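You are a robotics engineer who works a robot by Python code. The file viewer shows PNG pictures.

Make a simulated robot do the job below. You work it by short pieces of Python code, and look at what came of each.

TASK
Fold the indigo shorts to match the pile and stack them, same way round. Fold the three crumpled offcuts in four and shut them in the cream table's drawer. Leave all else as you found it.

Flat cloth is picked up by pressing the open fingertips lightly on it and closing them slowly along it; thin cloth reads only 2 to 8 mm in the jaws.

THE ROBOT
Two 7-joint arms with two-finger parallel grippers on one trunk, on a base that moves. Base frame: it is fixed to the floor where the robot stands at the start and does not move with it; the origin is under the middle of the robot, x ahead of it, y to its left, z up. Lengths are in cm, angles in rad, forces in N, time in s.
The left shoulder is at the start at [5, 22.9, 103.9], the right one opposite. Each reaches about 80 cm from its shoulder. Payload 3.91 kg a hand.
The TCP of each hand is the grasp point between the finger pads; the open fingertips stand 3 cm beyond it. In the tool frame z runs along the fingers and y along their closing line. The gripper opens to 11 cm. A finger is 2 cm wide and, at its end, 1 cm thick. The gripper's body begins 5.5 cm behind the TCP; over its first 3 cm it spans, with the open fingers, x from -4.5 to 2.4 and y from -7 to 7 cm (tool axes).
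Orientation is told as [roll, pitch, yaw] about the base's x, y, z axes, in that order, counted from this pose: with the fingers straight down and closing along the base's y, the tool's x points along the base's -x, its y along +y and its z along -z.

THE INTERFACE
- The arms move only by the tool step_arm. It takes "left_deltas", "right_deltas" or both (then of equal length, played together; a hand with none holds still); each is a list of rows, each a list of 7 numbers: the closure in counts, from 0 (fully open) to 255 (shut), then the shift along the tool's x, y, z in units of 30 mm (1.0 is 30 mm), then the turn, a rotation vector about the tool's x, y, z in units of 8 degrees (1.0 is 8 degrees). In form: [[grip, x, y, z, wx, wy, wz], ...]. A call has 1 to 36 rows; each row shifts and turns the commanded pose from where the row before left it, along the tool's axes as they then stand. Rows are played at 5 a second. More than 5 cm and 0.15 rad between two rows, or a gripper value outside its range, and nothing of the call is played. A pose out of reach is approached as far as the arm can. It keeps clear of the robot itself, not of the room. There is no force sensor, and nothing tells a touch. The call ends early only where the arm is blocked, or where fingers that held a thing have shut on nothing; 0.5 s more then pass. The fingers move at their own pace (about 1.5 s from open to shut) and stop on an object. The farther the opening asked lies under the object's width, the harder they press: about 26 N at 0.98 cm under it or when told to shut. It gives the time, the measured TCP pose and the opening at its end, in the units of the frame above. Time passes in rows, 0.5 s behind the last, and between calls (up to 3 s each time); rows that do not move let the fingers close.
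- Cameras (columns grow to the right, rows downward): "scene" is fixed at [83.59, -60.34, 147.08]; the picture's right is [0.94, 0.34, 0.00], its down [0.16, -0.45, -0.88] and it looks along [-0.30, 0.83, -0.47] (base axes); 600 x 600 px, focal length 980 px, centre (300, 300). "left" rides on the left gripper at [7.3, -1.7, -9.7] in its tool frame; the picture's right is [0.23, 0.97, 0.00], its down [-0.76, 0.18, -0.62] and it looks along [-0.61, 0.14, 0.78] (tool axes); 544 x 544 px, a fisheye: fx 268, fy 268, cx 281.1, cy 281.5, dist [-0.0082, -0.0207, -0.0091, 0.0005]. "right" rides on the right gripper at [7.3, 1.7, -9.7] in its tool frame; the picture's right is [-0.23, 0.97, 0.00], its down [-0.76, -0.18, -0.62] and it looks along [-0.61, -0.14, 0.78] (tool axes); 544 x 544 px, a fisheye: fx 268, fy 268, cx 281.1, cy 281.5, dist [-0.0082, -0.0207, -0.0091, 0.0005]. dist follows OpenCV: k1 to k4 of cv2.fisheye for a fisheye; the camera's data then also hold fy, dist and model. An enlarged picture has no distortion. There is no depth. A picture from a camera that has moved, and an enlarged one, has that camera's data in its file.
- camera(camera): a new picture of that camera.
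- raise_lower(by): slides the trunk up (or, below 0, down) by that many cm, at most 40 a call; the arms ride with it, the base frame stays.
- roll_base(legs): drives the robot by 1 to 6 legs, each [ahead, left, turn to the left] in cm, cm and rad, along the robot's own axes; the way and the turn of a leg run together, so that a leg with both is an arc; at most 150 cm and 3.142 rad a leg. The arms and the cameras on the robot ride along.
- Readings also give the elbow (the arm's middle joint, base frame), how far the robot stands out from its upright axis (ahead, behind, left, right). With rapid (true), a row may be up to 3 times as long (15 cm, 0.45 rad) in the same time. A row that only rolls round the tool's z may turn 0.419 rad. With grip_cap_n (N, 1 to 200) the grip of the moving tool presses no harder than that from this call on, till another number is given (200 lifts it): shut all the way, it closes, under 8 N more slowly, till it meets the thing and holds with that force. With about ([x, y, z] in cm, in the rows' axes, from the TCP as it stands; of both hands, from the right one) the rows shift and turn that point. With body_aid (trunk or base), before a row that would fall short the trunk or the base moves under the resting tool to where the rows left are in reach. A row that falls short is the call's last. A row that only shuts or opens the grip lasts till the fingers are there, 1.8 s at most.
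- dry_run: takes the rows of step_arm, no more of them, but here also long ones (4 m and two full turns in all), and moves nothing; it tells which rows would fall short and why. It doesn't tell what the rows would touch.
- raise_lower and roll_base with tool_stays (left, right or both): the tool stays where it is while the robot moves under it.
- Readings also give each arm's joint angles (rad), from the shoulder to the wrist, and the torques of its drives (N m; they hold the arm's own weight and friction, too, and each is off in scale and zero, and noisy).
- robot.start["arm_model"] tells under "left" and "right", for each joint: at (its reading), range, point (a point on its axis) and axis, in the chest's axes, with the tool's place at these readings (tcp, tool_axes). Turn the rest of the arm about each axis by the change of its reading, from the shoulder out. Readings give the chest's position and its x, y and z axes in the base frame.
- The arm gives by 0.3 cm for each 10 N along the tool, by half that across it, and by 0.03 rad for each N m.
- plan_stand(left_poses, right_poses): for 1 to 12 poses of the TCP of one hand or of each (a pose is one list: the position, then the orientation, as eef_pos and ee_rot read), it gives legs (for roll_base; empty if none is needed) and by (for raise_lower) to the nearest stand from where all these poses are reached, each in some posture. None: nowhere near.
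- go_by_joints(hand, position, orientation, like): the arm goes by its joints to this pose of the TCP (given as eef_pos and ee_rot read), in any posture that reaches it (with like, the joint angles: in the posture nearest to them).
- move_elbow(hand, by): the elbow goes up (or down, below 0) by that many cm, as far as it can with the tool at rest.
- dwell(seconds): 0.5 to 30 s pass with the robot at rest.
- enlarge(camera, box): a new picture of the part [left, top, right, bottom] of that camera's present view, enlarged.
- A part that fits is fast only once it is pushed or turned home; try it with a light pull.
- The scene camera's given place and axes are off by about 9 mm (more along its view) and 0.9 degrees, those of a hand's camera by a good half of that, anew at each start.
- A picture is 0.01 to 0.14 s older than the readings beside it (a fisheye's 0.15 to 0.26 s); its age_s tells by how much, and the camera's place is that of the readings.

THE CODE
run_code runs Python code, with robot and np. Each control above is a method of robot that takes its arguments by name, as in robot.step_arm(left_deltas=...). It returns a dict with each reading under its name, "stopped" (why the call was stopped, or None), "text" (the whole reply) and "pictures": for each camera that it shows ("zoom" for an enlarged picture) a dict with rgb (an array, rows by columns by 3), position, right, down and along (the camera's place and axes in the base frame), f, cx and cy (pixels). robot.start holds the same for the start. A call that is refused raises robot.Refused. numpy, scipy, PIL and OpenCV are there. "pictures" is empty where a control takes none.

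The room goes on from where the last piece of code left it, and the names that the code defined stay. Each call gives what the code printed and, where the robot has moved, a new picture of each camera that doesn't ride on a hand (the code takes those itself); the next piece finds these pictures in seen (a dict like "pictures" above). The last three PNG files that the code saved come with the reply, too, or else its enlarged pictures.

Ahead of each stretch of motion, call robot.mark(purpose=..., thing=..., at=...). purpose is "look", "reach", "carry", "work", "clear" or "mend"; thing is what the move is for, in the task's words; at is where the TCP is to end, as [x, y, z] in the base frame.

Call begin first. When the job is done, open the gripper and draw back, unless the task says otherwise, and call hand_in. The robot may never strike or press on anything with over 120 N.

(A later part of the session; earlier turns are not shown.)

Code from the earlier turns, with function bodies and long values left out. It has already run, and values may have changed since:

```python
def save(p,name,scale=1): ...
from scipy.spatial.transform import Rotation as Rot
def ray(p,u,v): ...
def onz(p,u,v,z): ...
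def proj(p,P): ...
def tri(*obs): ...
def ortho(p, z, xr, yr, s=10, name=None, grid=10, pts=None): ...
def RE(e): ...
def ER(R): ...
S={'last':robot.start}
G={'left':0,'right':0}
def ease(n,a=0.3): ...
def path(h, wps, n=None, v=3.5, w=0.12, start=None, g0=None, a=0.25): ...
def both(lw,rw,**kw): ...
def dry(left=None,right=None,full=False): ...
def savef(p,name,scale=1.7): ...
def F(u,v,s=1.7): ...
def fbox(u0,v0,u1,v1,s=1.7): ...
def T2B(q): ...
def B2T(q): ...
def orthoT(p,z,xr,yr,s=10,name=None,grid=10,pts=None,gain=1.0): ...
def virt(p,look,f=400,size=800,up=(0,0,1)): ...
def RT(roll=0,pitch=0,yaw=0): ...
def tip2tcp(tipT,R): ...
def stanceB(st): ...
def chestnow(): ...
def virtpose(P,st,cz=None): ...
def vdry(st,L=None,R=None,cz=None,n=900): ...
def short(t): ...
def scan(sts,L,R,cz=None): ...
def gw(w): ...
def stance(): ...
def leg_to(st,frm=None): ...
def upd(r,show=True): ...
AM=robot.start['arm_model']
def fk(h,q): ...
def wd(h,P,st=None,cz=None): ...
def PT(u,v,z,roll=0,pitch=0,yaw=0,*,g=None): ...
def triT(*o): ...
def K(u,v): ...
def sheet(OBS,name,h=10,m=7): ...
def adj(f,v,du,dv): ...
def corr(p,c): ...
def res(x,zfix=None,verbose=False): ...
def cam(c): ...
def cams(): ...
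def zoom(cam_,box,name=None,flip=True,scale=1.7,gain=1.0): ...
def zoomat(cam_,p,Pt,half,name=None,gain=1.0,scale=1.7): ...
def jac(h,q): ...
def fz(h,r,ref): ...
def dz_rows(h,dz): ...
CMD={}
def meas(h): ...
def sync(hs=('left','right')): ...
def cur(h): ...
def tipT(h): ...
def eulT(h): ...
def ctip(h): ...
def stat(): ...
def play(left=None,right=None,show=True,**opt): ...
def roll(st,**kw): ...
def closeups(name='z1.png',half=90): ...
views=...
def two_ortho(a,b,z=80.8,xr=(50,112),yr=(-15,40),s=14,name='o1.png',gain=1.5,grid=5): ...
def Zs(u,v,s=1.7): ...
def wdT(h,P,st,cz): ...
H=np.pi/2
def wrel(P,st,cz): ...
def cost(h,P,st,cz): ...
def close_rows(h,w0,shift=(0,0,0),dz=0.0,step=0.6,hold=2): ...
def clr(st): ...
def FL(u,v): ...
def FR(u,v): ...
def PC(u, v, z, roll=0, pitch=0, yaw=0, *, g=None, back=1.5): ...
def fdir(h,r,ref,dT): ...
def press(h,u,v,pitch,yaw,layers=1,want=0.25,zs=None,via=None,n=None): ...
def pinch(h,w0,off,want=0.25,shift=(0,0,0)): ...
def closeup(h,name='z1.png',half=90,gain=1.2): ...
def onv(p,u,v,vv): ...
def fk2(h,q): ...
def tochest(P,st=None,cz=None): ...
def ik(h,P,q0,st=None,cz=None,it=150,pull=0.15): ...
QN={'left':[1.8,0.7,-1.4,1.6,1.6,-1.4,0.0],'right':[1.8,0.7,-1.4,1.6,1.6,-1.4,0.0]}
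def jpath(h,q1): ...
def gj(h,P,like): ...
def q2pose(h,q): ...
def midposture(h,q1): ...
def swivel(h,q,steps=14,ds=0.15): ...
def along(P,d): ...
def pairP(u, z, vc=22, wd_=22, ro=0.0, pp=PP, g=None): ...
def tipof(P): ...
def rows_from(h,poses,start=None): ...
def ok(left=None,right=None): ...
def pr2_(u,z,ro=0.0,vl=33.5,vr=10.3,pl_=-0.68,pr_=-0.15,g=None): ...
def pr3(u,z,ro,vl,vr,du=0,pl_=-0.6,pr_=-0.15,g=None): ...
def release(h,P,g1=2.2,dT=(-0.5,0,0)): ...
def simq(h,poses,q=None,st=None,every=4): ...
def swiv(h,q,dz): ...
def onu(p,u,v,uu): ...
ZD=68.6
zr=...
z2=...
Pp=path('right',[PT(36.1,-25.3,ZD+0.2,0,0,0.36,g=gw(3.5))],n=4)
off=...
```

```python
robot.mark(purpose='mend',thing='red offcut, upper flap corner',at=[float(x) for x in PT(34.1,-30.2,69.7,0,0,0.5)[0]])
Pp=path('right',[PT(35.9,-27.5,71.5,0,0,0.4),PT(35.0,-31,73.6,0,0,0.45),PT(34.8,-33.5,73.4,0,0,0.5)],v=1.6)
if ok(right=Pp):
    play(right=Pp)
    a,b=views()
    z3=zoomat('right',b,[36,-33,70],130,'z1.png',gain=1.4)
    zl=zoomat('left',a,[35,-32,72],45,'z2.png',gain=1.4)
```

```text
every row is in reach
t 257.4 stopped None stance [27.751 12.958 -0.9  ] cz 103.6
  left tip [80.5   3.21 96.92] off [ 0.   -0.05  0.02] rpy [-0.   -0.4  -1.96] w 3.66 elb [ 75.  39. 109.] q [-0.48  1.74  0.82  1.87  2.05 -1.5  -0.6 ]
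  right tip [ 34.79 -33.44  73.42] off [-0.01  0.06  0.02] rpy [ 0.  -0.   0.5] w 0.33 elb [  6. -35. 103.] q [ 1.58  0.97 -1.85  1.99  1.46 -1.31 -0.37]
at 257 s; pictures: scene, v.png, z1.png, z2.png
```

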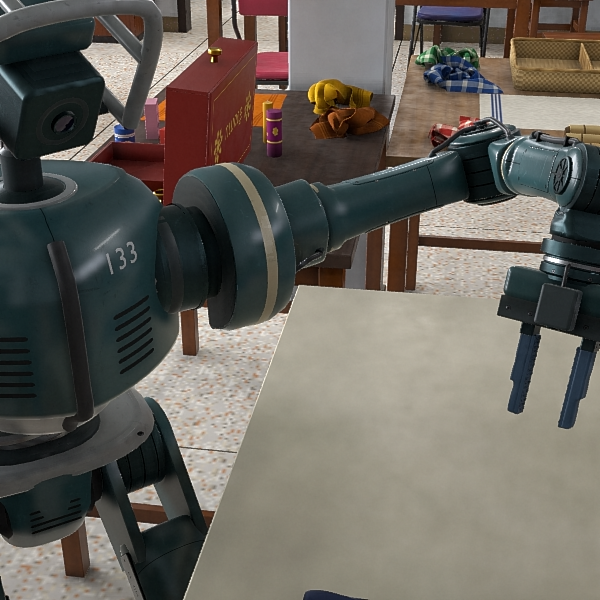

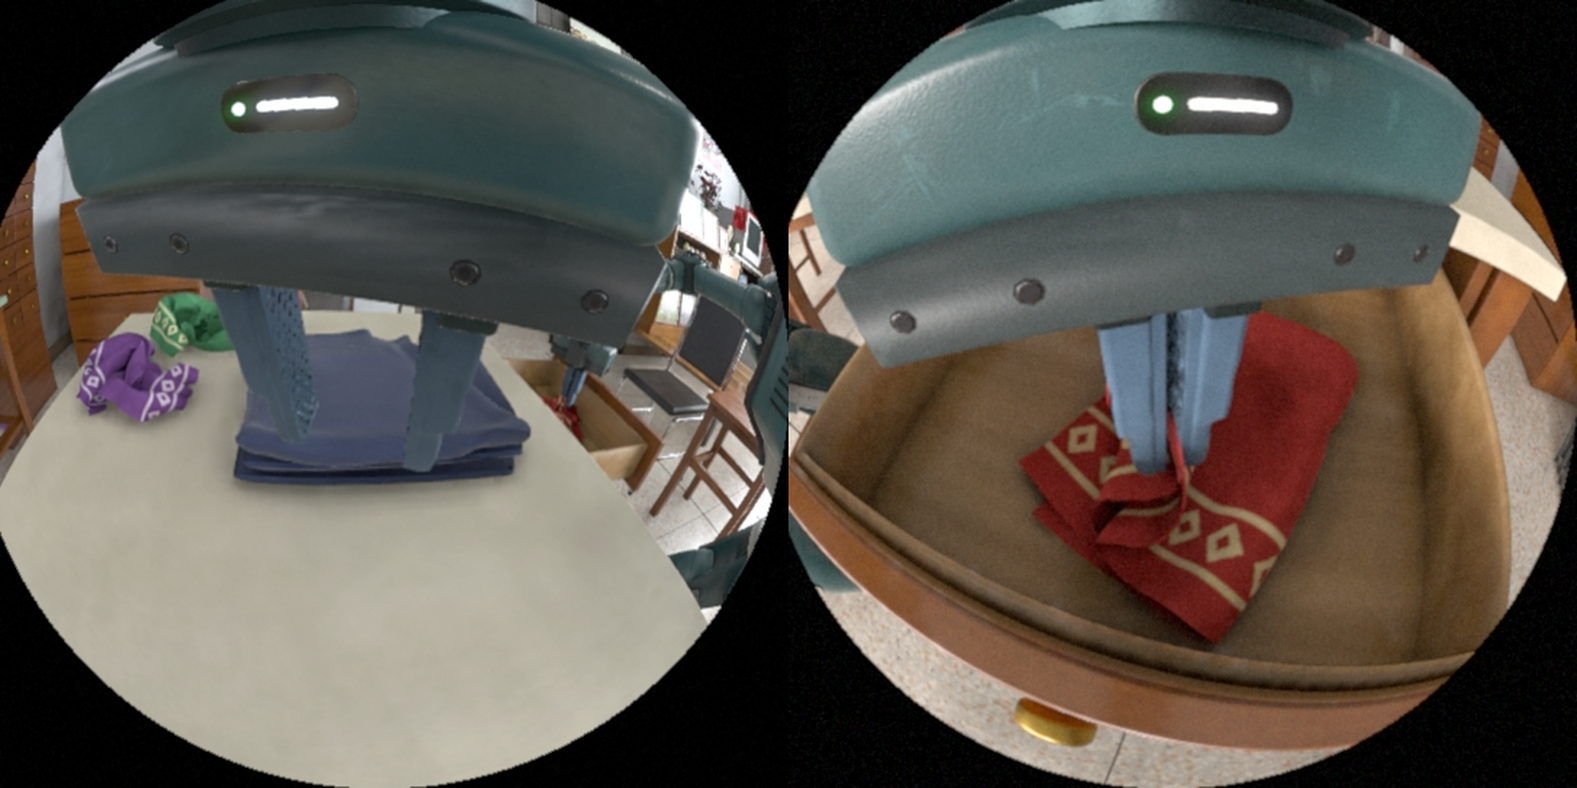

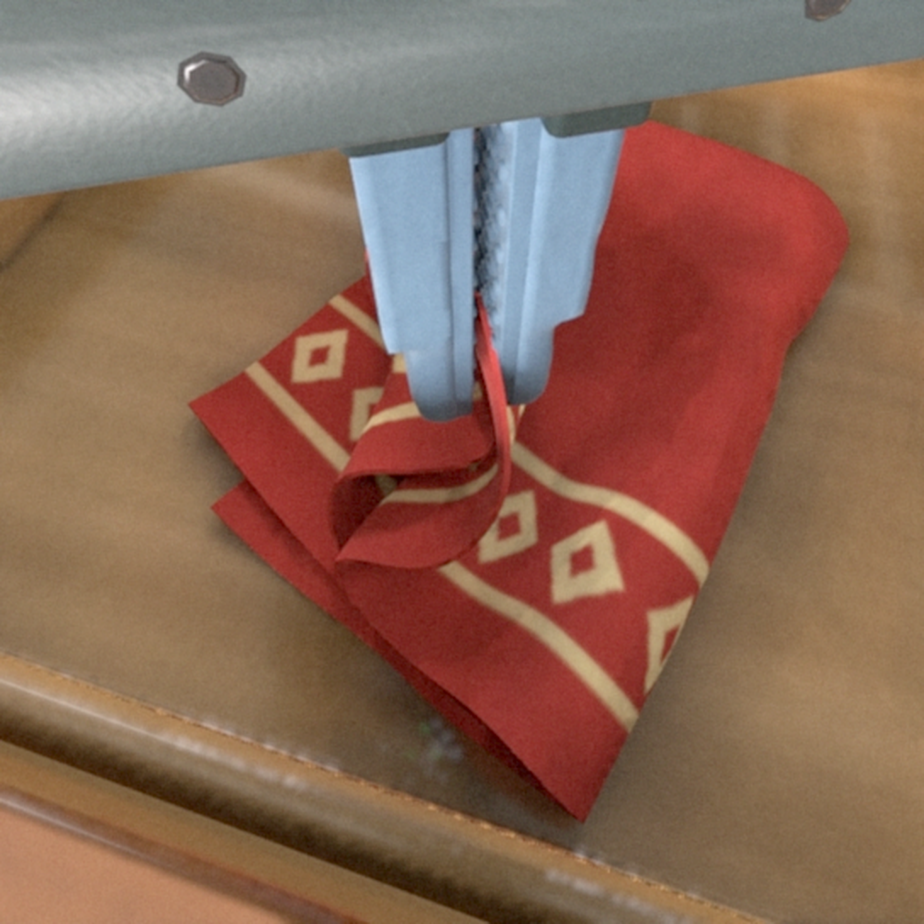

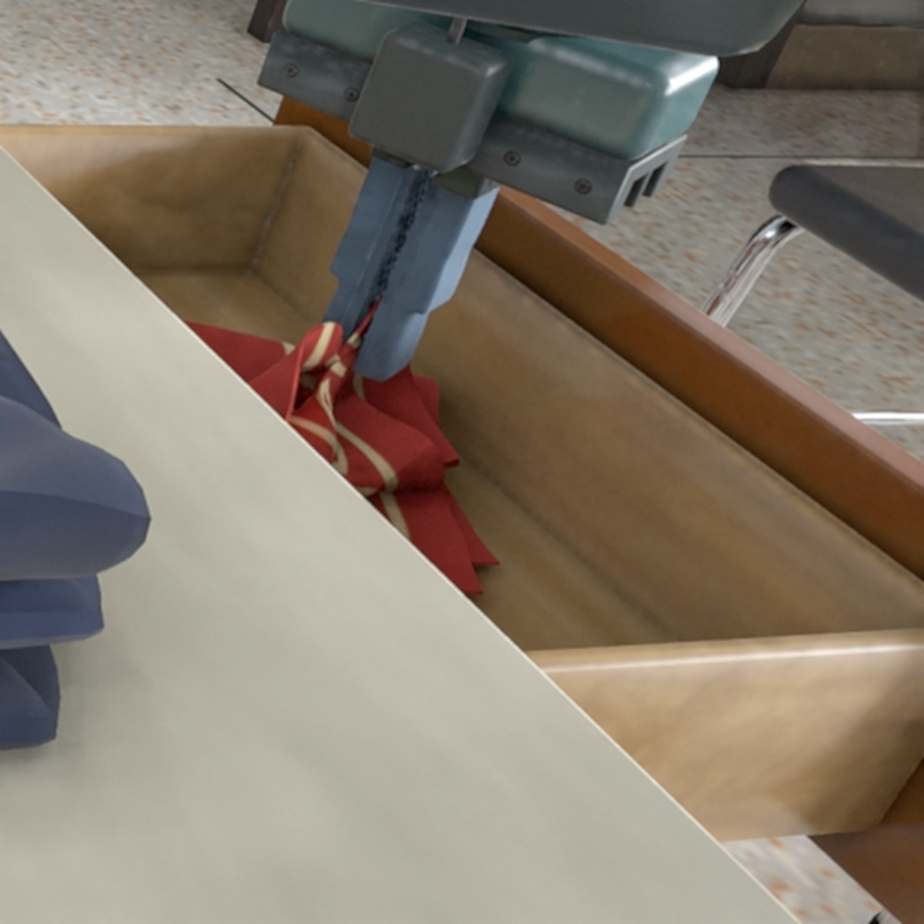

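```python
for n_,px in [('c2',(190,405)),('dia1',(318,356)),('dia2',(375,415)),('stripe end',(337,298)),('c3',(212,507)),('fold near',(582,820)),('fold far',(840,215))]:
    print(n_,B2T(onz(z3,*F(*px),69.0)).round(1))
orthoT([b,z3],69.0,(26,52),(-46,-18),s=30,name='o1.png',grid=5,gain=1.4);
```

```text
c2 [ 34.  -26.1  69. ]
dia1 [ 36.3 -28.7  69. ]
dia2 [ 35.1 -30.8  69. ]
stripe end [ 38.2 -28.4  69. ]
c3 [ 31.8 -27.9  69. ]
fold near [ 28.5 -37.4  69. ]
fold far [ 45.6 -42.8  69. ]
at 257 s; pictures: o1.png
```

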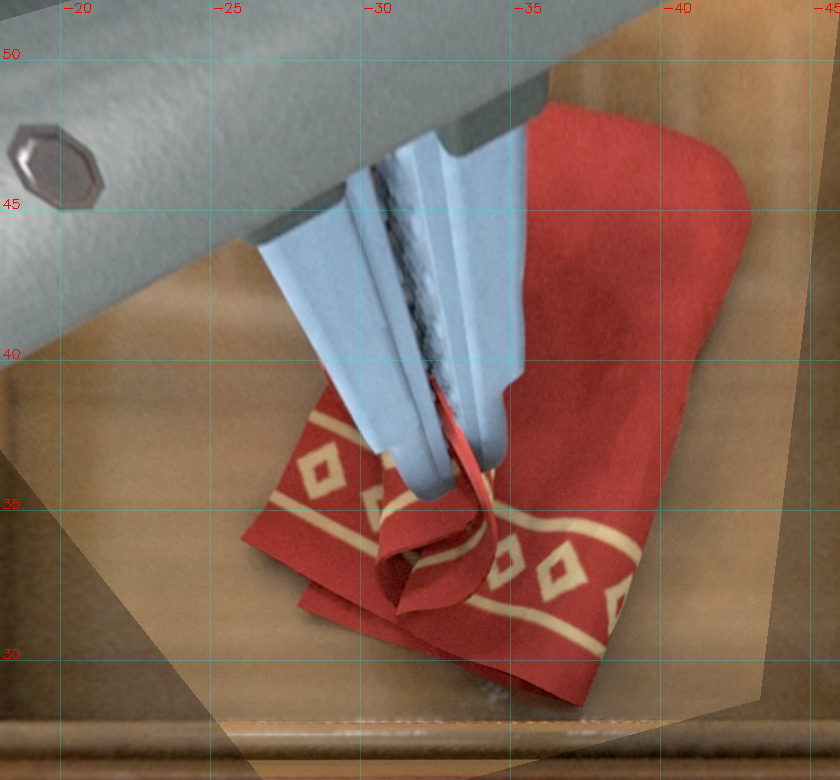

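```python
WORK=(28,14.6,-0.138); STD=(27.8,13,-0.9)
print(np.array(AM['right']['range']).round(2).tolist(), np.array(AM['left']['range']).round(2).tolist())
qR=list(S['last']['right_joint angles'])
print('right, camera up')
for P in [PT(72,14,126,0,0.8,-H),PT(72,16,120,0,0.7,-H),PT(59,10.3,114.5,0,0.68,-H),PT(83,10.3,94.5,0,0.68,-H),PT(62,10.3,81.7,0,0.6,-H),PT(62,22,80.4,0,-0.3,0)]:
    print(tipof(P).round(0),wd('right',P,WORK),ik('right',P,[1.8,0.7,-1.4,1.6,1.6,-1.4,1.2],WORK))
print('left far pinch')
for st in (WORK,(28,14.6,-0.5)):
  for P in [PT(72,46,103,0,-0.9,-H),PT(73.5,22,80.4,0,0.1,-np.pi),PT(73.5,16,80.4,0,0.1,-np.pi)]:
    print(st,tipof(P).round(0),wd('left',P,st),ik('left',P,[1.8,0.7,-1.4,1.6,1.6,-1.4,1.0],st))
for st in ((27.8,13,-1.1),(27.8,13,-1.3),(27.8,11,-1.3)):
  for v_,z_ in ((-22,71),(-33,81),(-43,71),(-46,81)):
    PL=PT(43.3,v_,z_,0,0.1,-np.pi); PR=PT(32,v_,z_,0,-0.3,0)
    print(st,v_,z_,wd('left',PL,st),ik('left',PL,[1.8,0.7,-1.4,1.6,1.6,-1.4,1.0],st)[:3],wd('right',PR,st),ik('right',PR,qR,st)[:3])
```

```text
[[-1.15, 2.97], [-0.4, 2.57], [-2.57, 2.57], [0.03, 2.51], [-2.86, 2.86], [-2.01, 2.01], [-3.0, 3.0]] [[-1.15, 2.97], [-0.4, 2.57], [-2.57, 2.57], [0.03, 2.51], [-2.86, 2.86], [-2.01, 2.01], [-3.0, 3.0]]
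right, camera up
[ 72.  14. 126.] 57.0 (array([ 2.11,  0.15, -1.08,  0.87,  2.23, -1.69,  2.59]), 0.0, 0.31, array([ 31., -26.,  17.]))
[ 72.  16. 120.] 54.7 (array([ 2.07,  0.18, -1.21,  1.05,  2.24, -1.59,  2.62]), 0.0, 0.38, array([ 32., -27.,  15.]))
[ 59.  10. 114.] 40.8 (array([ 2.2 ,  0.65, -1.38,  1.81,  2.47, -1.31,  2.8 ]), 0.0, 0.2, array([ 26., -40.,  16.]))
[83. 10. 94.] 54.1 (array([ 1.54,  0.28, -1.22,  1.1 ,  1.92, -1.42,  2.27]), 0.0, 0.58, array([ 35., -30.,  -0.]))
[62. 10. 82.] 33.1 (array([ 1.21,  0.67, -1.31,  2.13,  1.54, -1.17,  2.81]), 0.0, 0.19, array([ 29., -41.,  -8.]))
[62. 22. 80.] 40.1 (array([ 1.7 , -0.13, -1.73,  1.84,  1.36, -1.45,  1.86]), 0.0, 0.27, array([ 35., -17.,   4.]))
left far pinch
(28, 14.6, -0.138) [ 72.  46. 103.] 46.6 (array([ 1.34,  1.47, -0.89,  1.54,  2.42, -1.71, -1.11]), 0.0, 0.3, array([10., 54.,  0.]))
(28, 14.6, -0.138) [74. 22. 80.] 38.1 (array([ 1.63,  0.68, -1.68,  1.93,  1.49, -1.47, -1.75]), 0.0, 0.54, array([30., 41.,  1.]))
(28, 14.6, -0.138) [74. 16. 80.] 40.8 (array([ 1.64,  0.49, -1.7 ,  1.81,  1.51, -1.45, -1.68]), 0.0, 0.55, array([33., 36.,  2.]))
(28, 14.6, -0.5) [ 72.  46. 103.] 44.1 (array([ 1.69,  2.07, -1.2 ,  1.66,  2.49, -1.81, -1.14]), 0.0, 0.2, array([-8., 51., -1.]))
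(28, 14.6, -0.5) [74. 22. 80.] 29.8 (array([ 1.5 ,  1.24, -1.54,  2.25,  1.43, -1.55, -1.63]), 0.0, 0.26, array([17., 52., -1.]))
(28, 14.6, -0.5) [74. 16. 80.] 32.4 (array([ 1.59,  1.02, -1.64,  2.16,  1.45, -1.53, -1.5 ]), 0.0, 0.36, array([23., 48.,  0.]))
(27.8, 13, -1.1) -22 71 43.3 (array([ 1.44,  0.14, -1.77,  1.7 ,  1.37, -1.46, -0.45]), 0.0, 0.54) 28.1 (array([ 1.01,  0.94, -1.43,  2.32,  1.04, -1.27,  0.27]), 0.0, 0.2)
(27.8, 13, -1.1) -33 81 52.8 (array([ 1.63, -0.07, -1.68,  1.19,  1.6 , -1.56, -0.79]), 0.0, 0.33) 35.0 (array([ 1.39,  1.  , -1.41,  2.05,  1.51, -1.32, -0.05]), 0.0, 0.46)
(27.8, 13, -1.1) -43 71 63.5 (array([ 1.35, -0.4 , -1.4 ,  0.05,  1.16, -1.42, -1.38]), 7.86, 0.0) 45.6 (array([ 1.13,  0.86, -1.31,  1.59,  1.41, -1.22, -0.43]), 0.0, 0.79)
(27.8, 13, -1.1) -46 81 65.6 (array([ 1.55, -0.4 , -1.49,  0.03,  1.36, -1.56, -1.4 ]), 15.2, 0.0) 46.9 (array([ 1.4 ,  0.86, -1.37,  1.52,  1.59, -1.36, -0.47]), 0.0, 0.64)
(27.8, 13, -1.3) -22 71 39.2 (array([ 1.44,  0.38, -1.78,  1.88,  1.34, -1.46, -0.3 ]), 0.0, 0.54) 32.4 (array([ 1.12,  0.69, -1.51,  2.15,  1.11, -1.28,  0.16]), 0.0, 0.36)
(27.8, 13, -1.3) -33 81 48.4 (array([ 1.66,  0.22, -1.72,  1.45,  1.62, -1.54, -0.62]), 0.0, 0.47) 39.6 (array([ 1.45,  0.69, -1.47,  1.86,  1.53, -1.32, -0.14]), 0.0, 0.65)
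(27.8, 13, -1.3) -43 71 59.2 (array([ 1.35, -0.12, -1.5 ,  0.64,  1.27, -1.5 , -1.06]), 0.0, 0.28) 50.0 (array([ 1.2 ,  0.54, -1.35,  1.36,  1.41, -1.26, -0.54]), 0.0, 0.74)
(27.8, 13, -1.3) -46 81 61.2 (array([ 1.56, -0.37, -1.57,  0.13,  1.46, -1.58, -1.34]), 0.03, 0.03) 51.5 (array([ 1.44,  0.52, -1.4 ,  1.27,  1.59, -1.39, -0.58]), 0.0, 0.62)
(27.8, 11, -1.3) -22 71 37.3 (array([ 1.44,  0.4 , -1.79,  1.96,  1.33, -1.46, -0.25]), 0.0, 0.54) 31.0 (array([ 1.11,  0.68, -1.53,  2.21,  1.07, -1.29,  0.23]), 0.0, 0.3)
(27.8, 11, -1.3) -33 81 46.4 (array([ 1.68,  0.26, -1.73,  1.55,  1.63, -1.53, -0.56]), 0.0, 0.48) 37.9 (array([ 1.45,  0.71, -1.48,  1.94,  1.51, -1.32, -0.08]), 0.0, 0.58)
(27.8, 11, -1.3) -43 71 57.2 (array([ 1.36, -0.03, -1.57,  0.85,  1.32, -1.5 , -0.95]), 0.0, 0.38) 48.2 (array([ 1.19,  0.57, -1.37,  1.45,  1.39, -1.26, -0.47]), 0.0, 0.75)
(27.8, 11, -1.3) -46 81 59.2 (array([ 1.55, -0.13, -1.56,  0.64,  1.46, -1.61, -1.08]), 0.0, 0.27) 49.6 (array([ 1.44,  0.56, -1.41,  1.38,  1.59, -1.37, -0.5 ]), 0.0, 0.63)
at 257 s; pictures: none, as the robot has not moved
```

```python
YR=-H+0.12
Ptop=virtpose(PT(70,15,127,0,0.85,YR,g=255),WORK)
print(tipof(Ptop).round(1))
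Pp=path('right',[PT(36,-32,82,0,0,0.45),PT(38,-32,98,0,0.05,0.1),PT(41,-31,114,0,0.35,-0.9),PT(48,-26,124,0,0.7,-1.8),Ptop],v=4.0,w=0.13)
print(len(Pp)); ok(right=Pp); q_=simq('right',Pp,every=6)
seq=[PT(70,15,127,0,0.85,YR),PT(66,10.3,120,0,0.68,YR),PT(59,10.3,114.5,0,0.68,YR),PT(71,10.3,102.5,0,0.68,YR),PT(83,10.3,94.5,0,0.68,YR),PT(68,10.3,88.5,0,0.68,YR),PT(62,10.3,81.7,0,0.6,YR)]
q2=simq('right',seq,q=q_,st=WORK,every=1)
PLw=virtpose(PT(72,44,106,0,-0.9,-H,g=gw(4.2)),WORK); print(tipof(PLw).round(1),ik('left',PLw,QN['left']))
```

```text
[ 58.4 -15.7 127. ]
33
right hand would fall short: row 19, 20, 21, 22, 23, 24, 25 (row 19: joint 3, 5, 6 at its end (1 is at the shoulder); short by 1.4 cm and 0.105 rad; another posture of the arm reaches the last pose; with body_aid the robot looks for a place from which the rows are in reach)
0 [ 1.59  0.96 -1.85  1.99  1.47 -1.33 -0.35] [ 24. -47.  -0.]
6 [ 1.83  0.91 -1.7   2.    1.75 -1.6  -0.16] [ 25. -46.   5.]
12 [ 2.14  0.63 -1.63  1.53  2.12 -2.    0.35] [ 27. -40.  14.]
18 [ 2.25  0.36 -1.73  0.93  2.4  -2.26  0.91] [ 28. -32.  18.]
24 [ 2.28  0.19 -1.74  0.51  2.78 -2.24  1.68] [ 29. -27.  20.]
30 [ 2.37  0.2  -1.73  0.82  2.92 -1.66  2.22] [ 27. -27.  22.]
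32 [ 2.39  0.18 -1.73  0.85  2.93 -1.57  2.28] [ 26. -27.  22.]
0 [ 2.39  0.18 -1.73  0.85  2.93 -1.57  2.28] [ 26. -27.  22.]
1 [ 2.45  0.42 -1.8   1.31  2.84 -1.46  2.3 ] [ 24. -34.  22.]
2 [ 2.52  0.61 -1.82  1.76  2.82 -1.23  2.4 ] [ 21. -39.  21.]
3 [ 2.2   0.48 -1.94  1.57  2.68 -1.11  2.14] [ 28. -36.  16.]
4 [ 1.9   0.22 -1.96  0.98  2.66 -1.25  1.87] [ 34. -28.   9.]
5 [ 2.04  0.53 -2.09  1.84  2.52 -0.77  2.1 ] [ 30. -37.  12.]
6 [ 2.08  0.48 -2.28  2.07  2.36 -0.5   2.24] [ 30. -36.  13.]
[ 79.9   3.9 106. ] (array([ 1.42,  1.41, -0.87,  1.55,  2.4 , -1.73, -0.98]), 0.0, 0.28, array([12., 53.,  0.]))
at 257 s; pictures: scene
```

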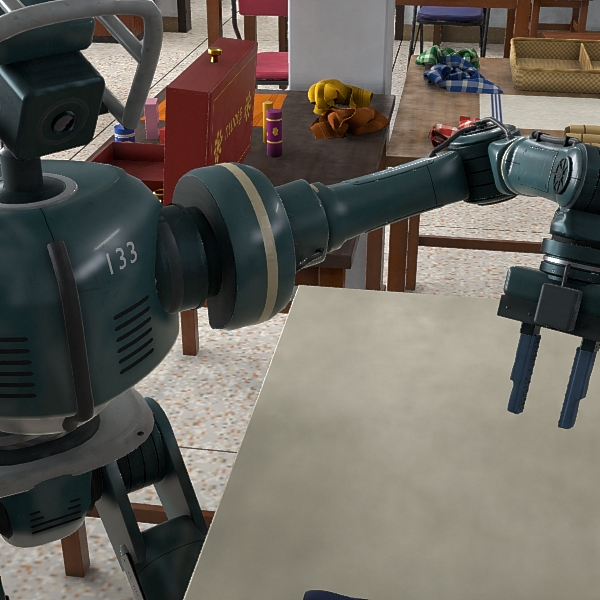

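```python
def PA(u,v,z,az,tilt,yaw,g=None):
    # fingertip pose: fingers tilted by `tilt` toward table azimuth az; yaw as for an upright hand
    ax=T2B(np.array([np.sin(az),-np.cos(az),0.0])); R=Rot.from_rotvec(ax*tilt)*RT(0,0,yaw)
    return (tip2tcp([u,v,z],R),R,g)
Ptop=virtpose(PA(69,15,127,1.15,0.95,YR,g=255),WORK)
Pp=path('right',[PA(36,-32,82,0,0,0.45),PA(38,-32,98,-0.7,0.2,0.1),PA(42,-30,114,-0.5,0.6,-0.9),PA(49,-25,123.5,0.0,0.9,-1.7),Ptop],v=4.0,w=0.13)
print(len(Pp)); ok(right=Pp); q_=simq('right',Pp,every=6)
# whole later sequence, as seen from the present stance
seq=[PA(69,15,127,1.15,0.95,YR),PA(64,10.3,119,1.4,0.75,YR),PA(59,10.3,114.5,1.5,0.68,YR),PA(71,10.3,102.5,1.5,0.68,YR),PA(83,10.3,94.5,1.5,0.68,YR),PA(68,10.3,88.5,1.5,0.68,YR),PA(62,10.3,81.7,1.5,0.55,YR),PA(62,10,90,1.5,0.3,-1.0),PA(62,22,81,0,0.3,0)]
print(robot.dry_run(right_deltas=rows_from('right',Pp[4::5]+[virtpose(P,WORK) for P in seq]))['text'][:700])
```

```text
37
every row is in reach
0 [ 1.59  0.96 -1.85  1.99  1.47 -1.33 -0.36] [ 24. -47.  -0.]
6 [ 1.81  0.96 -1.7   2.06  1.69 -1.53 -0.17] [ 24. -47.   4.]
12 [ 2.12  0.92 -1.51  1.95  1.9  -1.65  0.39] [ 22. -46.  11.]
18 [ 2.31  0.86 -1.46  1.9   1.87 -1.57  1.13] [ 21. -45.  15.]
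24 [ 2.33  0.79 -1.4   1.7   2.05 -1.39  1.7 ] [ 22. -44.  16.]
30 [ 2.34  0.59 -1.41  1.52  2.22 -1.24  2.28] [ 24. -39.  19.]
36 [ 2.34  0.45 -1.41  1.42  2.32 -1.14  2.54] [ 26. -35.  20.]
every row is in reach
at 257 s; pictures: scene
```

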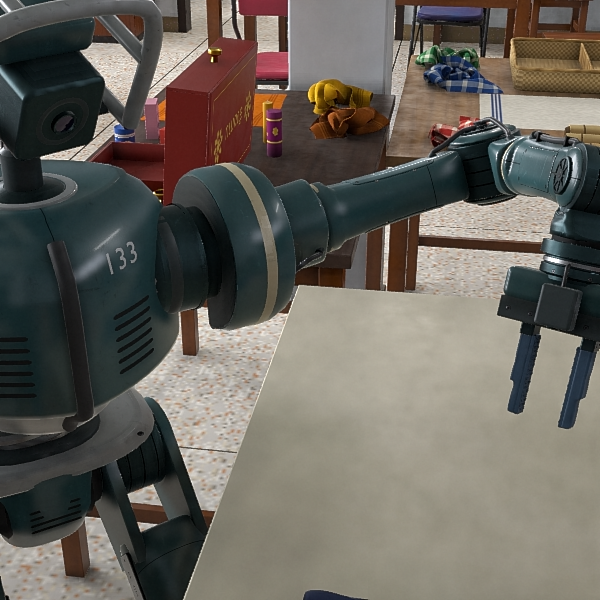

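```python
robot.mark(purpose='mend',thing='red offcut, lift out to refold',at=[float(x) for x in Ptop[0]])
Pp=path('right',[PA(36,-32,82,0,0,0.45),PA(38,-32,98,-0.7,0.2,0.1),PA(42,-30,114,-0.5,0.6,-0.9),PA(49,-25,124.5,0.0,0.9,-1.7),Ptop],n=34,v=4.0,w=0.13)
if ok(right=Pp):
    play(right=Pp)
    a,b=views()
```

```text
every row is in reach
t 264.7 stopped None stance [27.751 12.958 -0.9  ] cz 103.65
  left tip [80.5   3.21 96.92] off [ 0.   -0.05  0.02] rpy [-0.   -0.4  -1.96] w 3.66 elb [ 75.  39. 109.] q [-0.48  1.74  0.82  1.87  2.05 -1.5  -0.6 ]
  right tip [ 57.63 -15.   126.97] off [-0.06  0.06 -0.03] rpy [ 0.62  0.77 -1.95] w 0.33 elb [ 16. -29. 124.] q [ 2.33  0.45 -1.41  1.43  2.32 -1.14  2.55]
at 266 s; pictures: scene, v.png
```

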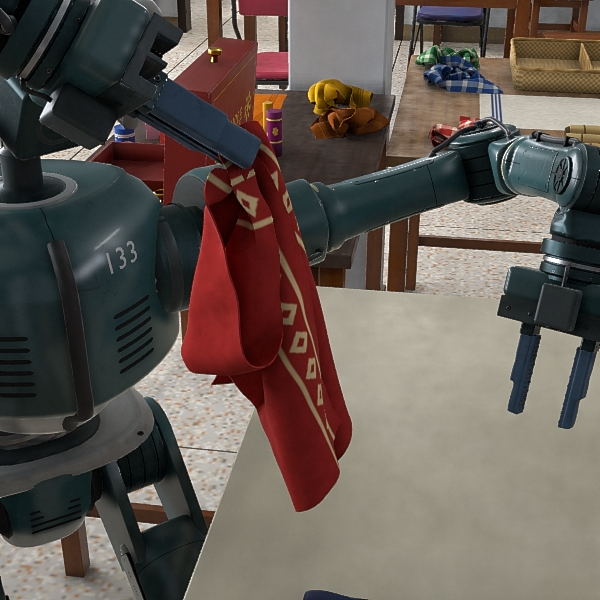

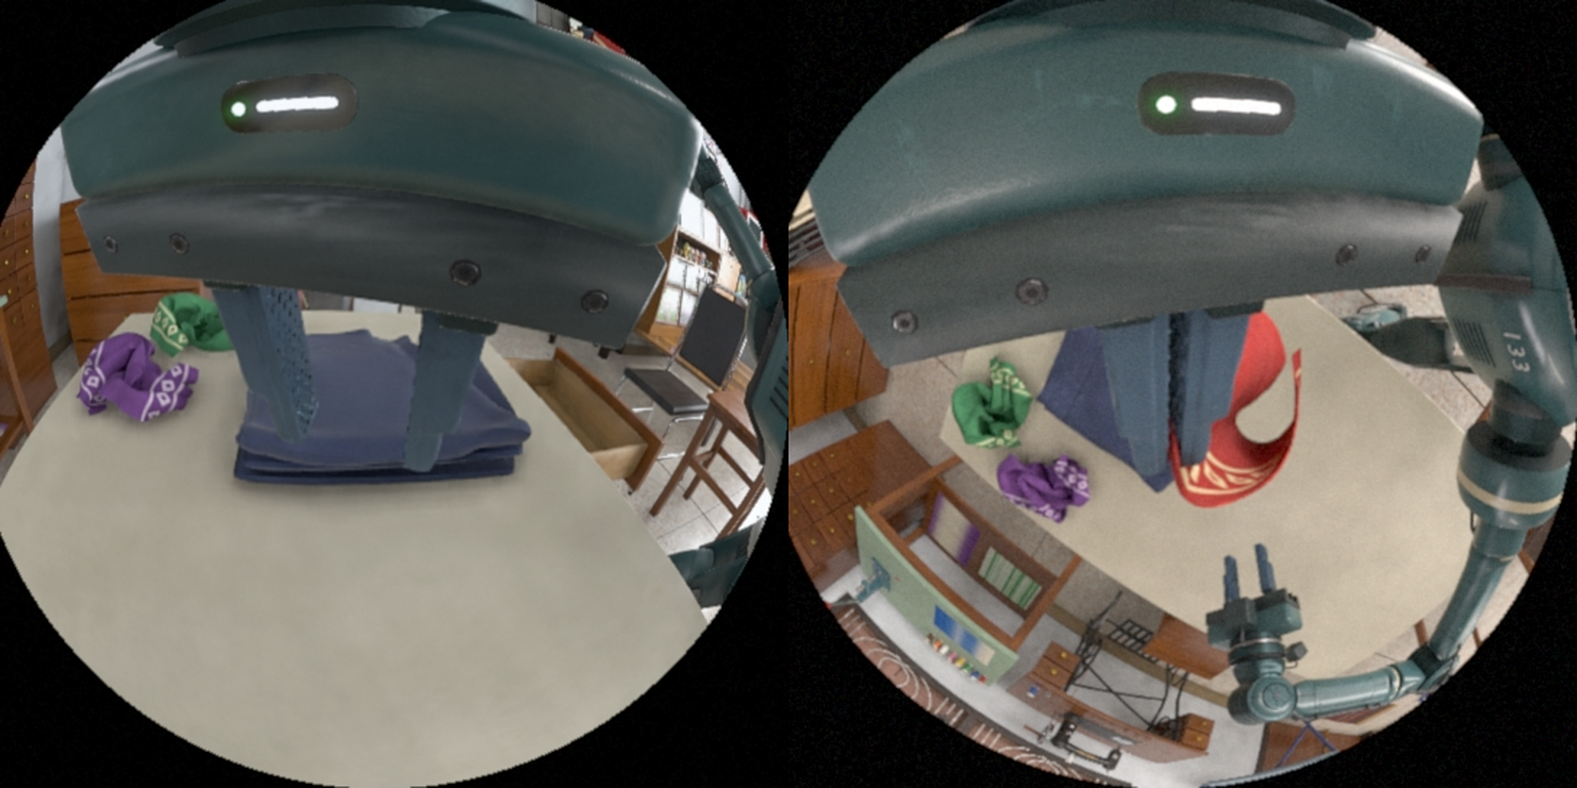

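```python
zs=zoom('scene',[70,110,480,520],'z1.png',gain=1.25)
zr=zoomat('right',b,[55,-13,112],75,'z2.png',gain=1.3)
sc=cam('scene')
print(B2T(sc['position']))
for px in [(300,511),(339,472),(351,440),(230,375),(185,355),(280,345),(213,383)]:
    print(px,onv(sc,*px,-15))
```

```text
[ 70.43454365 -74.74707583 147.36387469]
(300, 511) [ 61.3 -15.   98.1]
(339, 472) [ 64.2 -15.  102.2]
(351, 440) [ 65.  -15.  105.2]
(230, 375) [ 56.  -15.  109.9]
(185, 355) [ 52.7 -15.  111.3]
(280, 345) [ 59.8 -15.  112.8]
(213, 383) [ 54.7 -15.  109.1]
at 267 s; pictures: z1.png, z2.png
```

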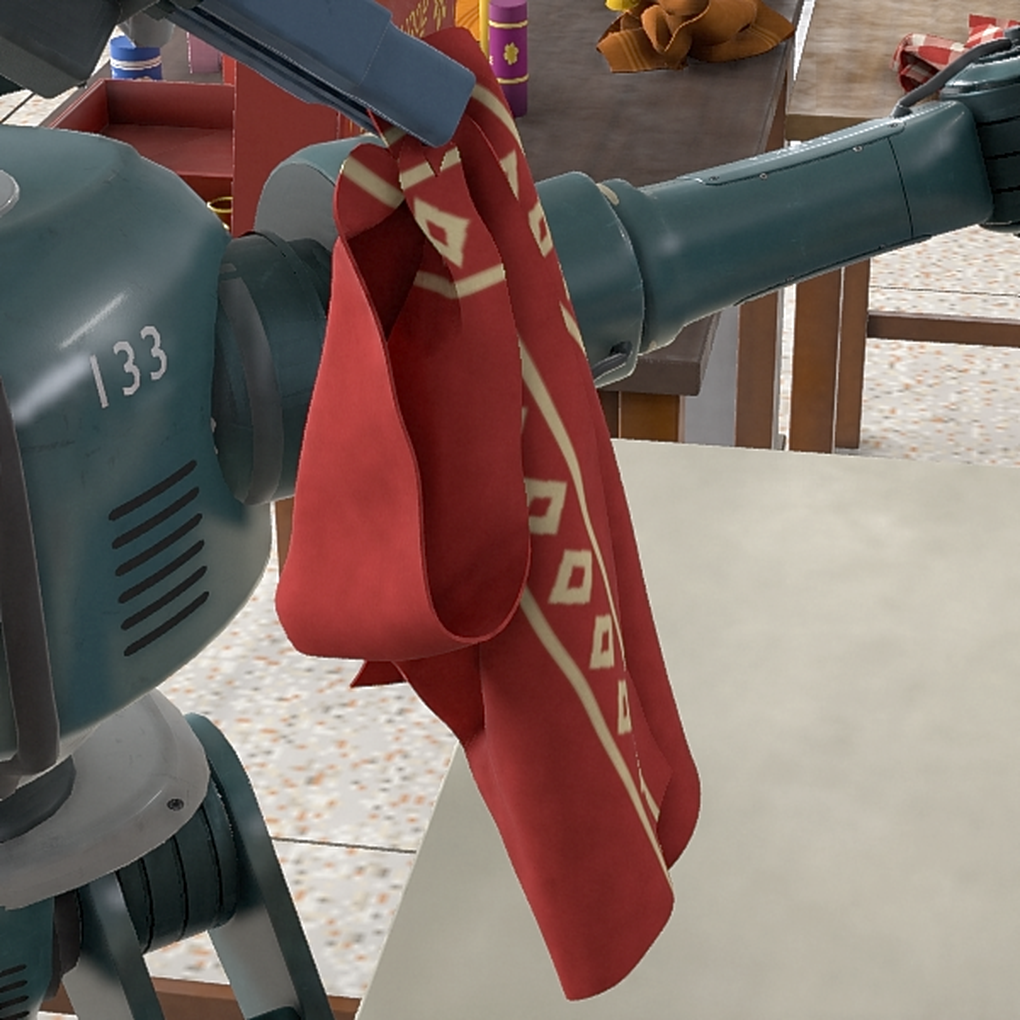

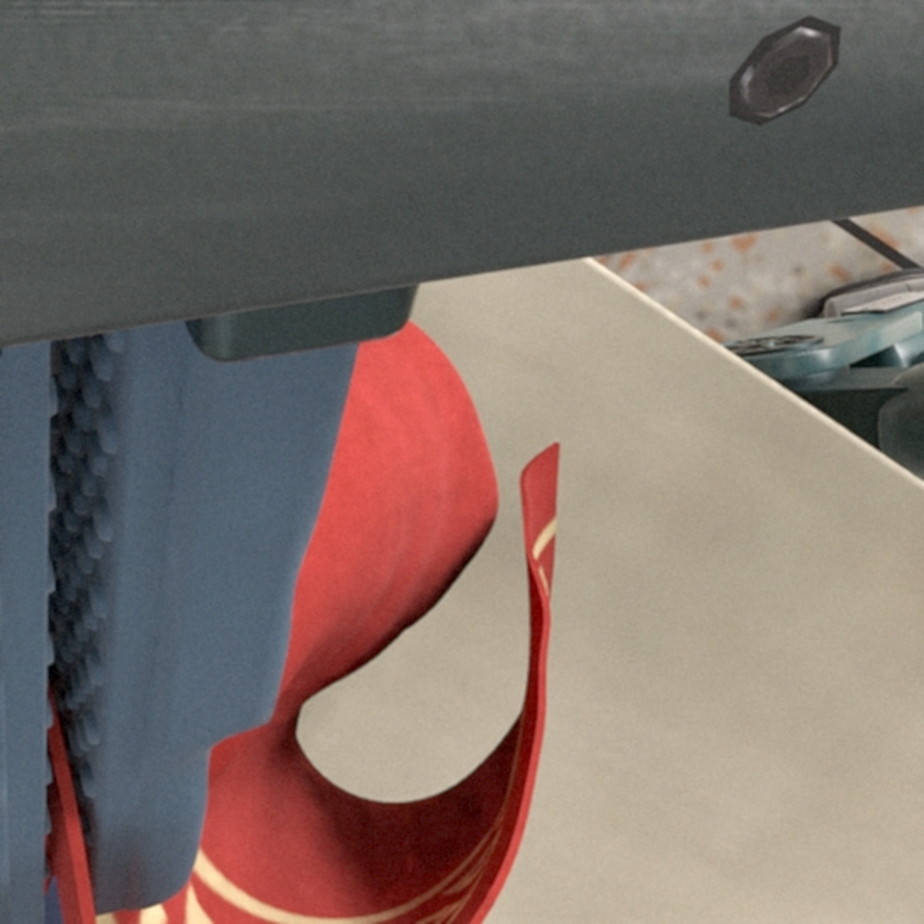

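```python
print('tip check',proj(zs,T2B(tipT('right')))*1.7)
print('c4',triT((zs,*Zs(351,686)),(zr,*F(556,443))))
for px in [(522,470),(535,555),(545,600),(540,720),(500,880)]:
    d=B2T(ray(zr,*F(*px))); o=B2T(zr['position']); print(px,[(o+d*(zz-o[2])/d[2]).round(1) for zz in (105,110,116)])
print(B2T(zr['position']))
```

```text
tip check [438.53970835 105.02812205]
c4 (array([ 53.27, -10.26, 105.8 ]), [0.04, 0.04])
(522, 470) [array([ 54.2, -10.4, 105. ]), array([ 53.8, -11.1, 110. ]), array([ 53.2, -12. , 116. ])]
(535, 555) [array([ 55.7,  -8.9, 105. ]), array([ 55. ,  -9.9, 110. ]), array([ 54.2, -11. , 116. ])]
(545, 600) [array([ 56.4,  -8.1, 105. ]), array([ 55.6,  -9.1, 110. ]), array([ 54.7, -10.4, 116. ])]
(540, 720) [array([ 58.8,  -6.3, 105. ]), array([ 57.7,  -7.6, 110. ]), array([ 56.4,  -9.3, 116. ])]
(500, 880) [array([ 62.7,  -4.5, 105. ]), array([ 61.1,  -6.1, 110. ]), array([ 59.,  -8., 116.])]
[ 51.10312411 -15.54028474 139.4865305 ]
at 267 s; pictures: none, as the robot has not moved
```

```python
PLw=virtpose(PT(71,45,104,0,-0.9,-H,g=gw(4.2)),WORK)
qL=ik('left',PLw,QN['left']); print(tipof(PLw).round(1),qL)
print(midposture('left',qL[0]))
```

```text
[ 79.8   5.3 104. ] (array([ 1.37,  1.49, -0.9 ,  1.59,  2.44, -1.69, -1.06]), 0.0, 0.32, array([ 9., 54.,  0.]))
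[-0.21128303  1.62794905  0.62663067  1.79702045  2.26089378 -1.53869934
 -0.86835197]
at 267 s; pictures: none, as the robot has not moved
```

```python
for P in [PT(72,34,104,0,-0.9,-H),PT(74,33,104,0,-0.9,-H+0.3),PT(72,32,104,0,-1.0,-H+0.4),PT(70,32,102,0,-1.1,-H+0.5)]:
    Pv=virtpose(P,WORK); print(tipof(Pv).round(1),ik('left',Pv,QN['left']))
```

```text
[ 73.   -3.4 104. ] (array([ 1.2 ,  1.27, -0.65,  1.79,  2.28, -1.53, -0.76]), 0.0, 0.48, array([15., 52., -2.]))
[ 73.7  -5.5 104. ] (array([ 1.26,  1.36, -0.74,  1.93,  2.14, -1.29, -0.49]), 0.0, 0.58, array([13., 53., -1.]))
[ 71.6  -4.8 104. ] (array([ 1.35,  1.53, -0.91,  2.11,  2.2 , -1.03, -0.44]), 0.0, 0.4, array([ 8., 54.,  1.]))
[ 70.1  -3.4 102. ] (array([ 1.62,  1.7 , -1.29,  2.29,  2.19, -0.78, -0.44]), 0.0, 0.22, array([ 3., 54.,  0.]))
at 267 s; pictures: none, as the robot has not moved
```

```python
PLw=virtpose(PT(72,35,104,0,-0.9,-H),WORK); qL=ik('left',PLw,QN['left'])
robot.mark(purpose='reach',thing='red offcut, free corner',at=[float(x) for x in PLw[0]])
r=gj('left',PLw,qL[0])
if r is not None and not r['stopped']:
    robot.mark(purpose='carry',thing='red offcut to the free part of the table',at=[float(x) for x in PA(69,15,127,1.15,0.95,YR)[0]])
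    roll(WORK)
    a,b=views()
```

```text
t 271.9 stopped None stance [27.79 12.95 -0.9 ] cz 103.71
  left tip [ 73.67  -2.7  104.01] off [0. 0. 0.] rpy [-0.   -0.9  -2.33] w 3.66 elb [ 77.  36. 107.] q [ 2.    1.39 -1.6   1.78  2.47 -1.4  -0.93]
  right tip [ 57.65 -15.   126.97] off [-0.04  0.06 -0.03] rpy [ 0.63  0.77 -1.95] w 0.33 elb [ 16. -28. 124.] q [ 2.34  0.45 -1.42  1.43  2.33 -1.13  2.54]
t 274.4 stopped None stance [27.957 14.538 -0.12 ] cz 103.73
  left tip [ 71.58  35.66 103.99] off [0. 0. 0.] rpy [-0.   -0.9  -1.55] w 3.66 elb [ 46.  66. 107.] q [ 1.99  1.39 -1.6   1.78  2.47 -1.4  -0.93]
  right tip [ 68.84  15.6  127.01] off [0. 0. 0.] rpy [ 0.62  0.77 -1.17] w 0.33 elb [ 49. -23. 124.] q [ 2.34  0.45 -1.42  1.43  2.33 -1.13  2.54]
at 276 s; pictures: scene, v.png
```

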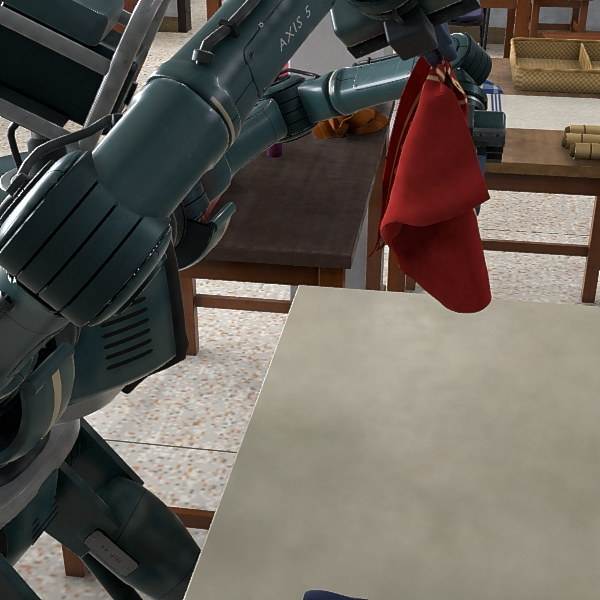

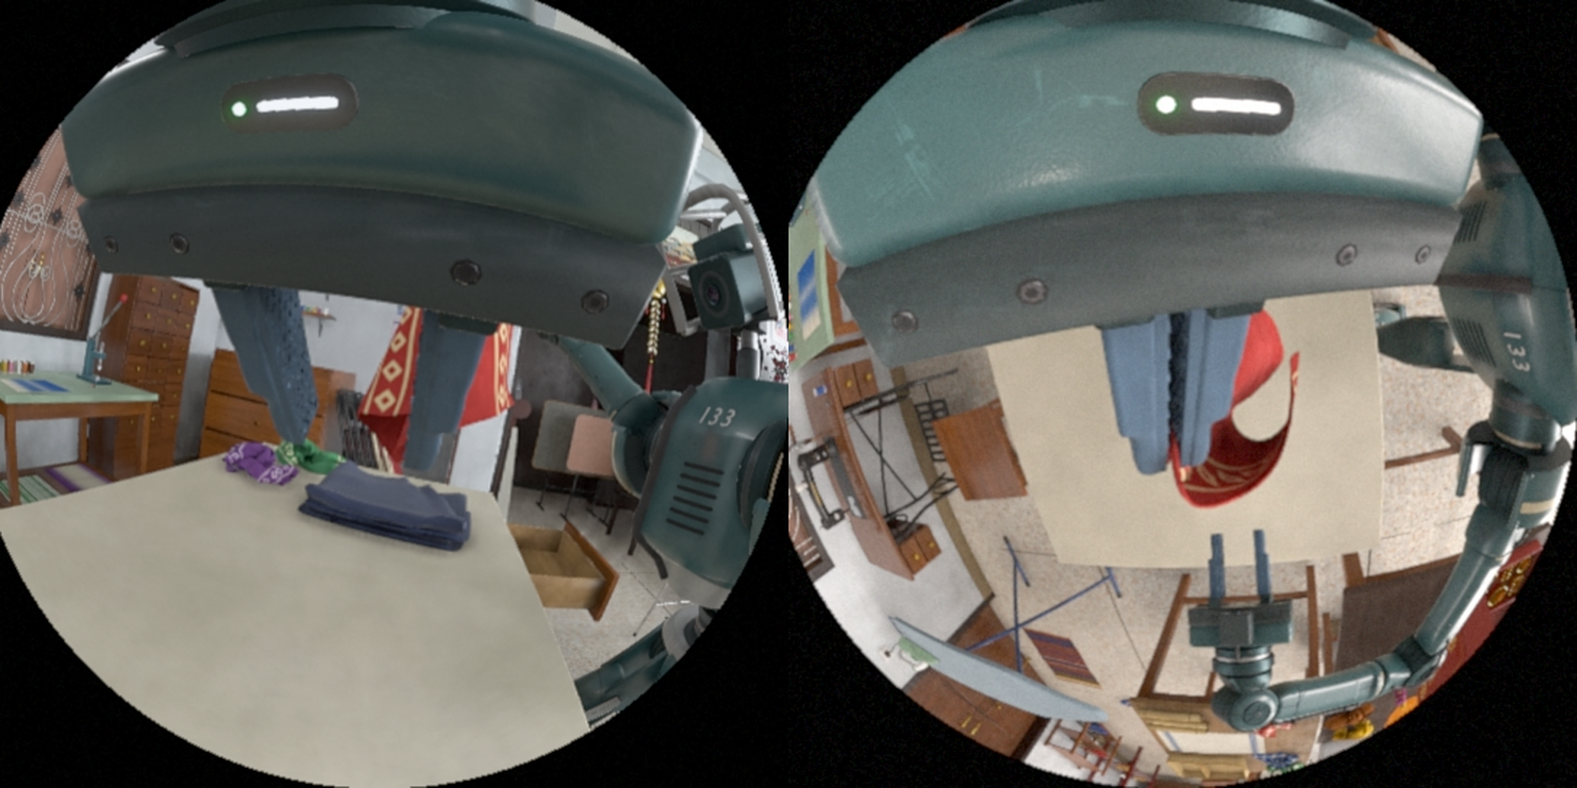

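```python
Pe=PA(70,16,120,1.3,0.55,H-0.2)
Pp=path('right',[PA(69.5,16,124,1.15,0.7,0.0),Pe],v=3,w=0.17)
print(len(Pp))
robot.mark(purpose='mend',thing='red offcut, free corner toward the left hand',at=[float(x) for x in Pe[0]])
try:
    if ok(right=Pp):
        play(right=Pp); a,b=views()
        zs=zoom('scene',[310,50,590,400],'z1.png',gain=1.3)
except robot.Refused as e: print(e)
```

```text
22
every row is in reach
row 6 steps farther than a row can; nothing moved
at 276 s; pictures: scene
```

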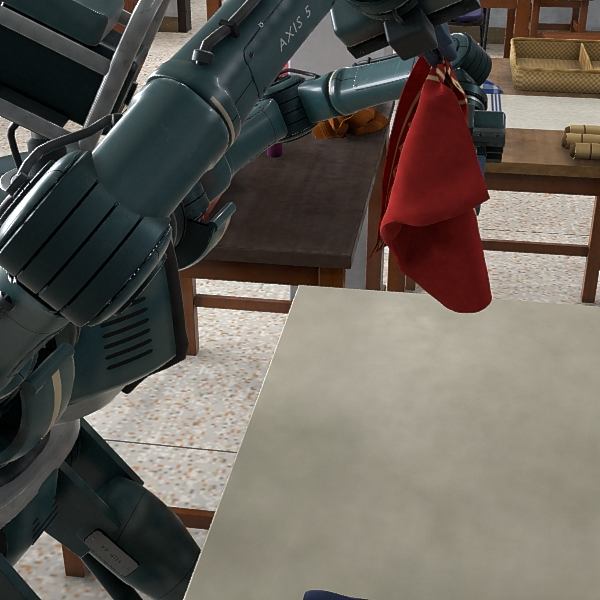

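```python
Pp=path('right',[PA(69.5,16,124,1.15,0.7,0.0),Pe],v=3,w=0.135)
print(len(Pp))
if ok(right=Pp):
    play(right=Pp); a,b=views()
    zs=zoom('scene',[270,70,600,400],'z1.png',gain=1.3)
    zl=zoomat('left',a,[70,16,100],85,'z2.png',gain=1.3)
```

```text
28
every row is in reach
t 282.5 stopped None stance [27.959 14.547 -0.12 ] cz 103.64
  left tip [ 71.6   35.7  103.96] off [ 0.02  0.05 -0.03] rpy [-0.   -0.9  -1.55] w 3.66 elb [ 46.  66. 107.] q [ 2.    1.38 -1.6   1.78  2.47 -1.4  -0.93]
  right tip [ 70.05  16.02 120.01] off [0.05 0.02 0.01] rpy [-0.04 -0.55  1.38] w 0.3 elb [ 56. -16. 120.] q [ 2.1   0.18 -1.13  1.2   2.04 -1.67 -0.19]
at 284 s; pictures: scene, v.png, z1.png, z2.png
```

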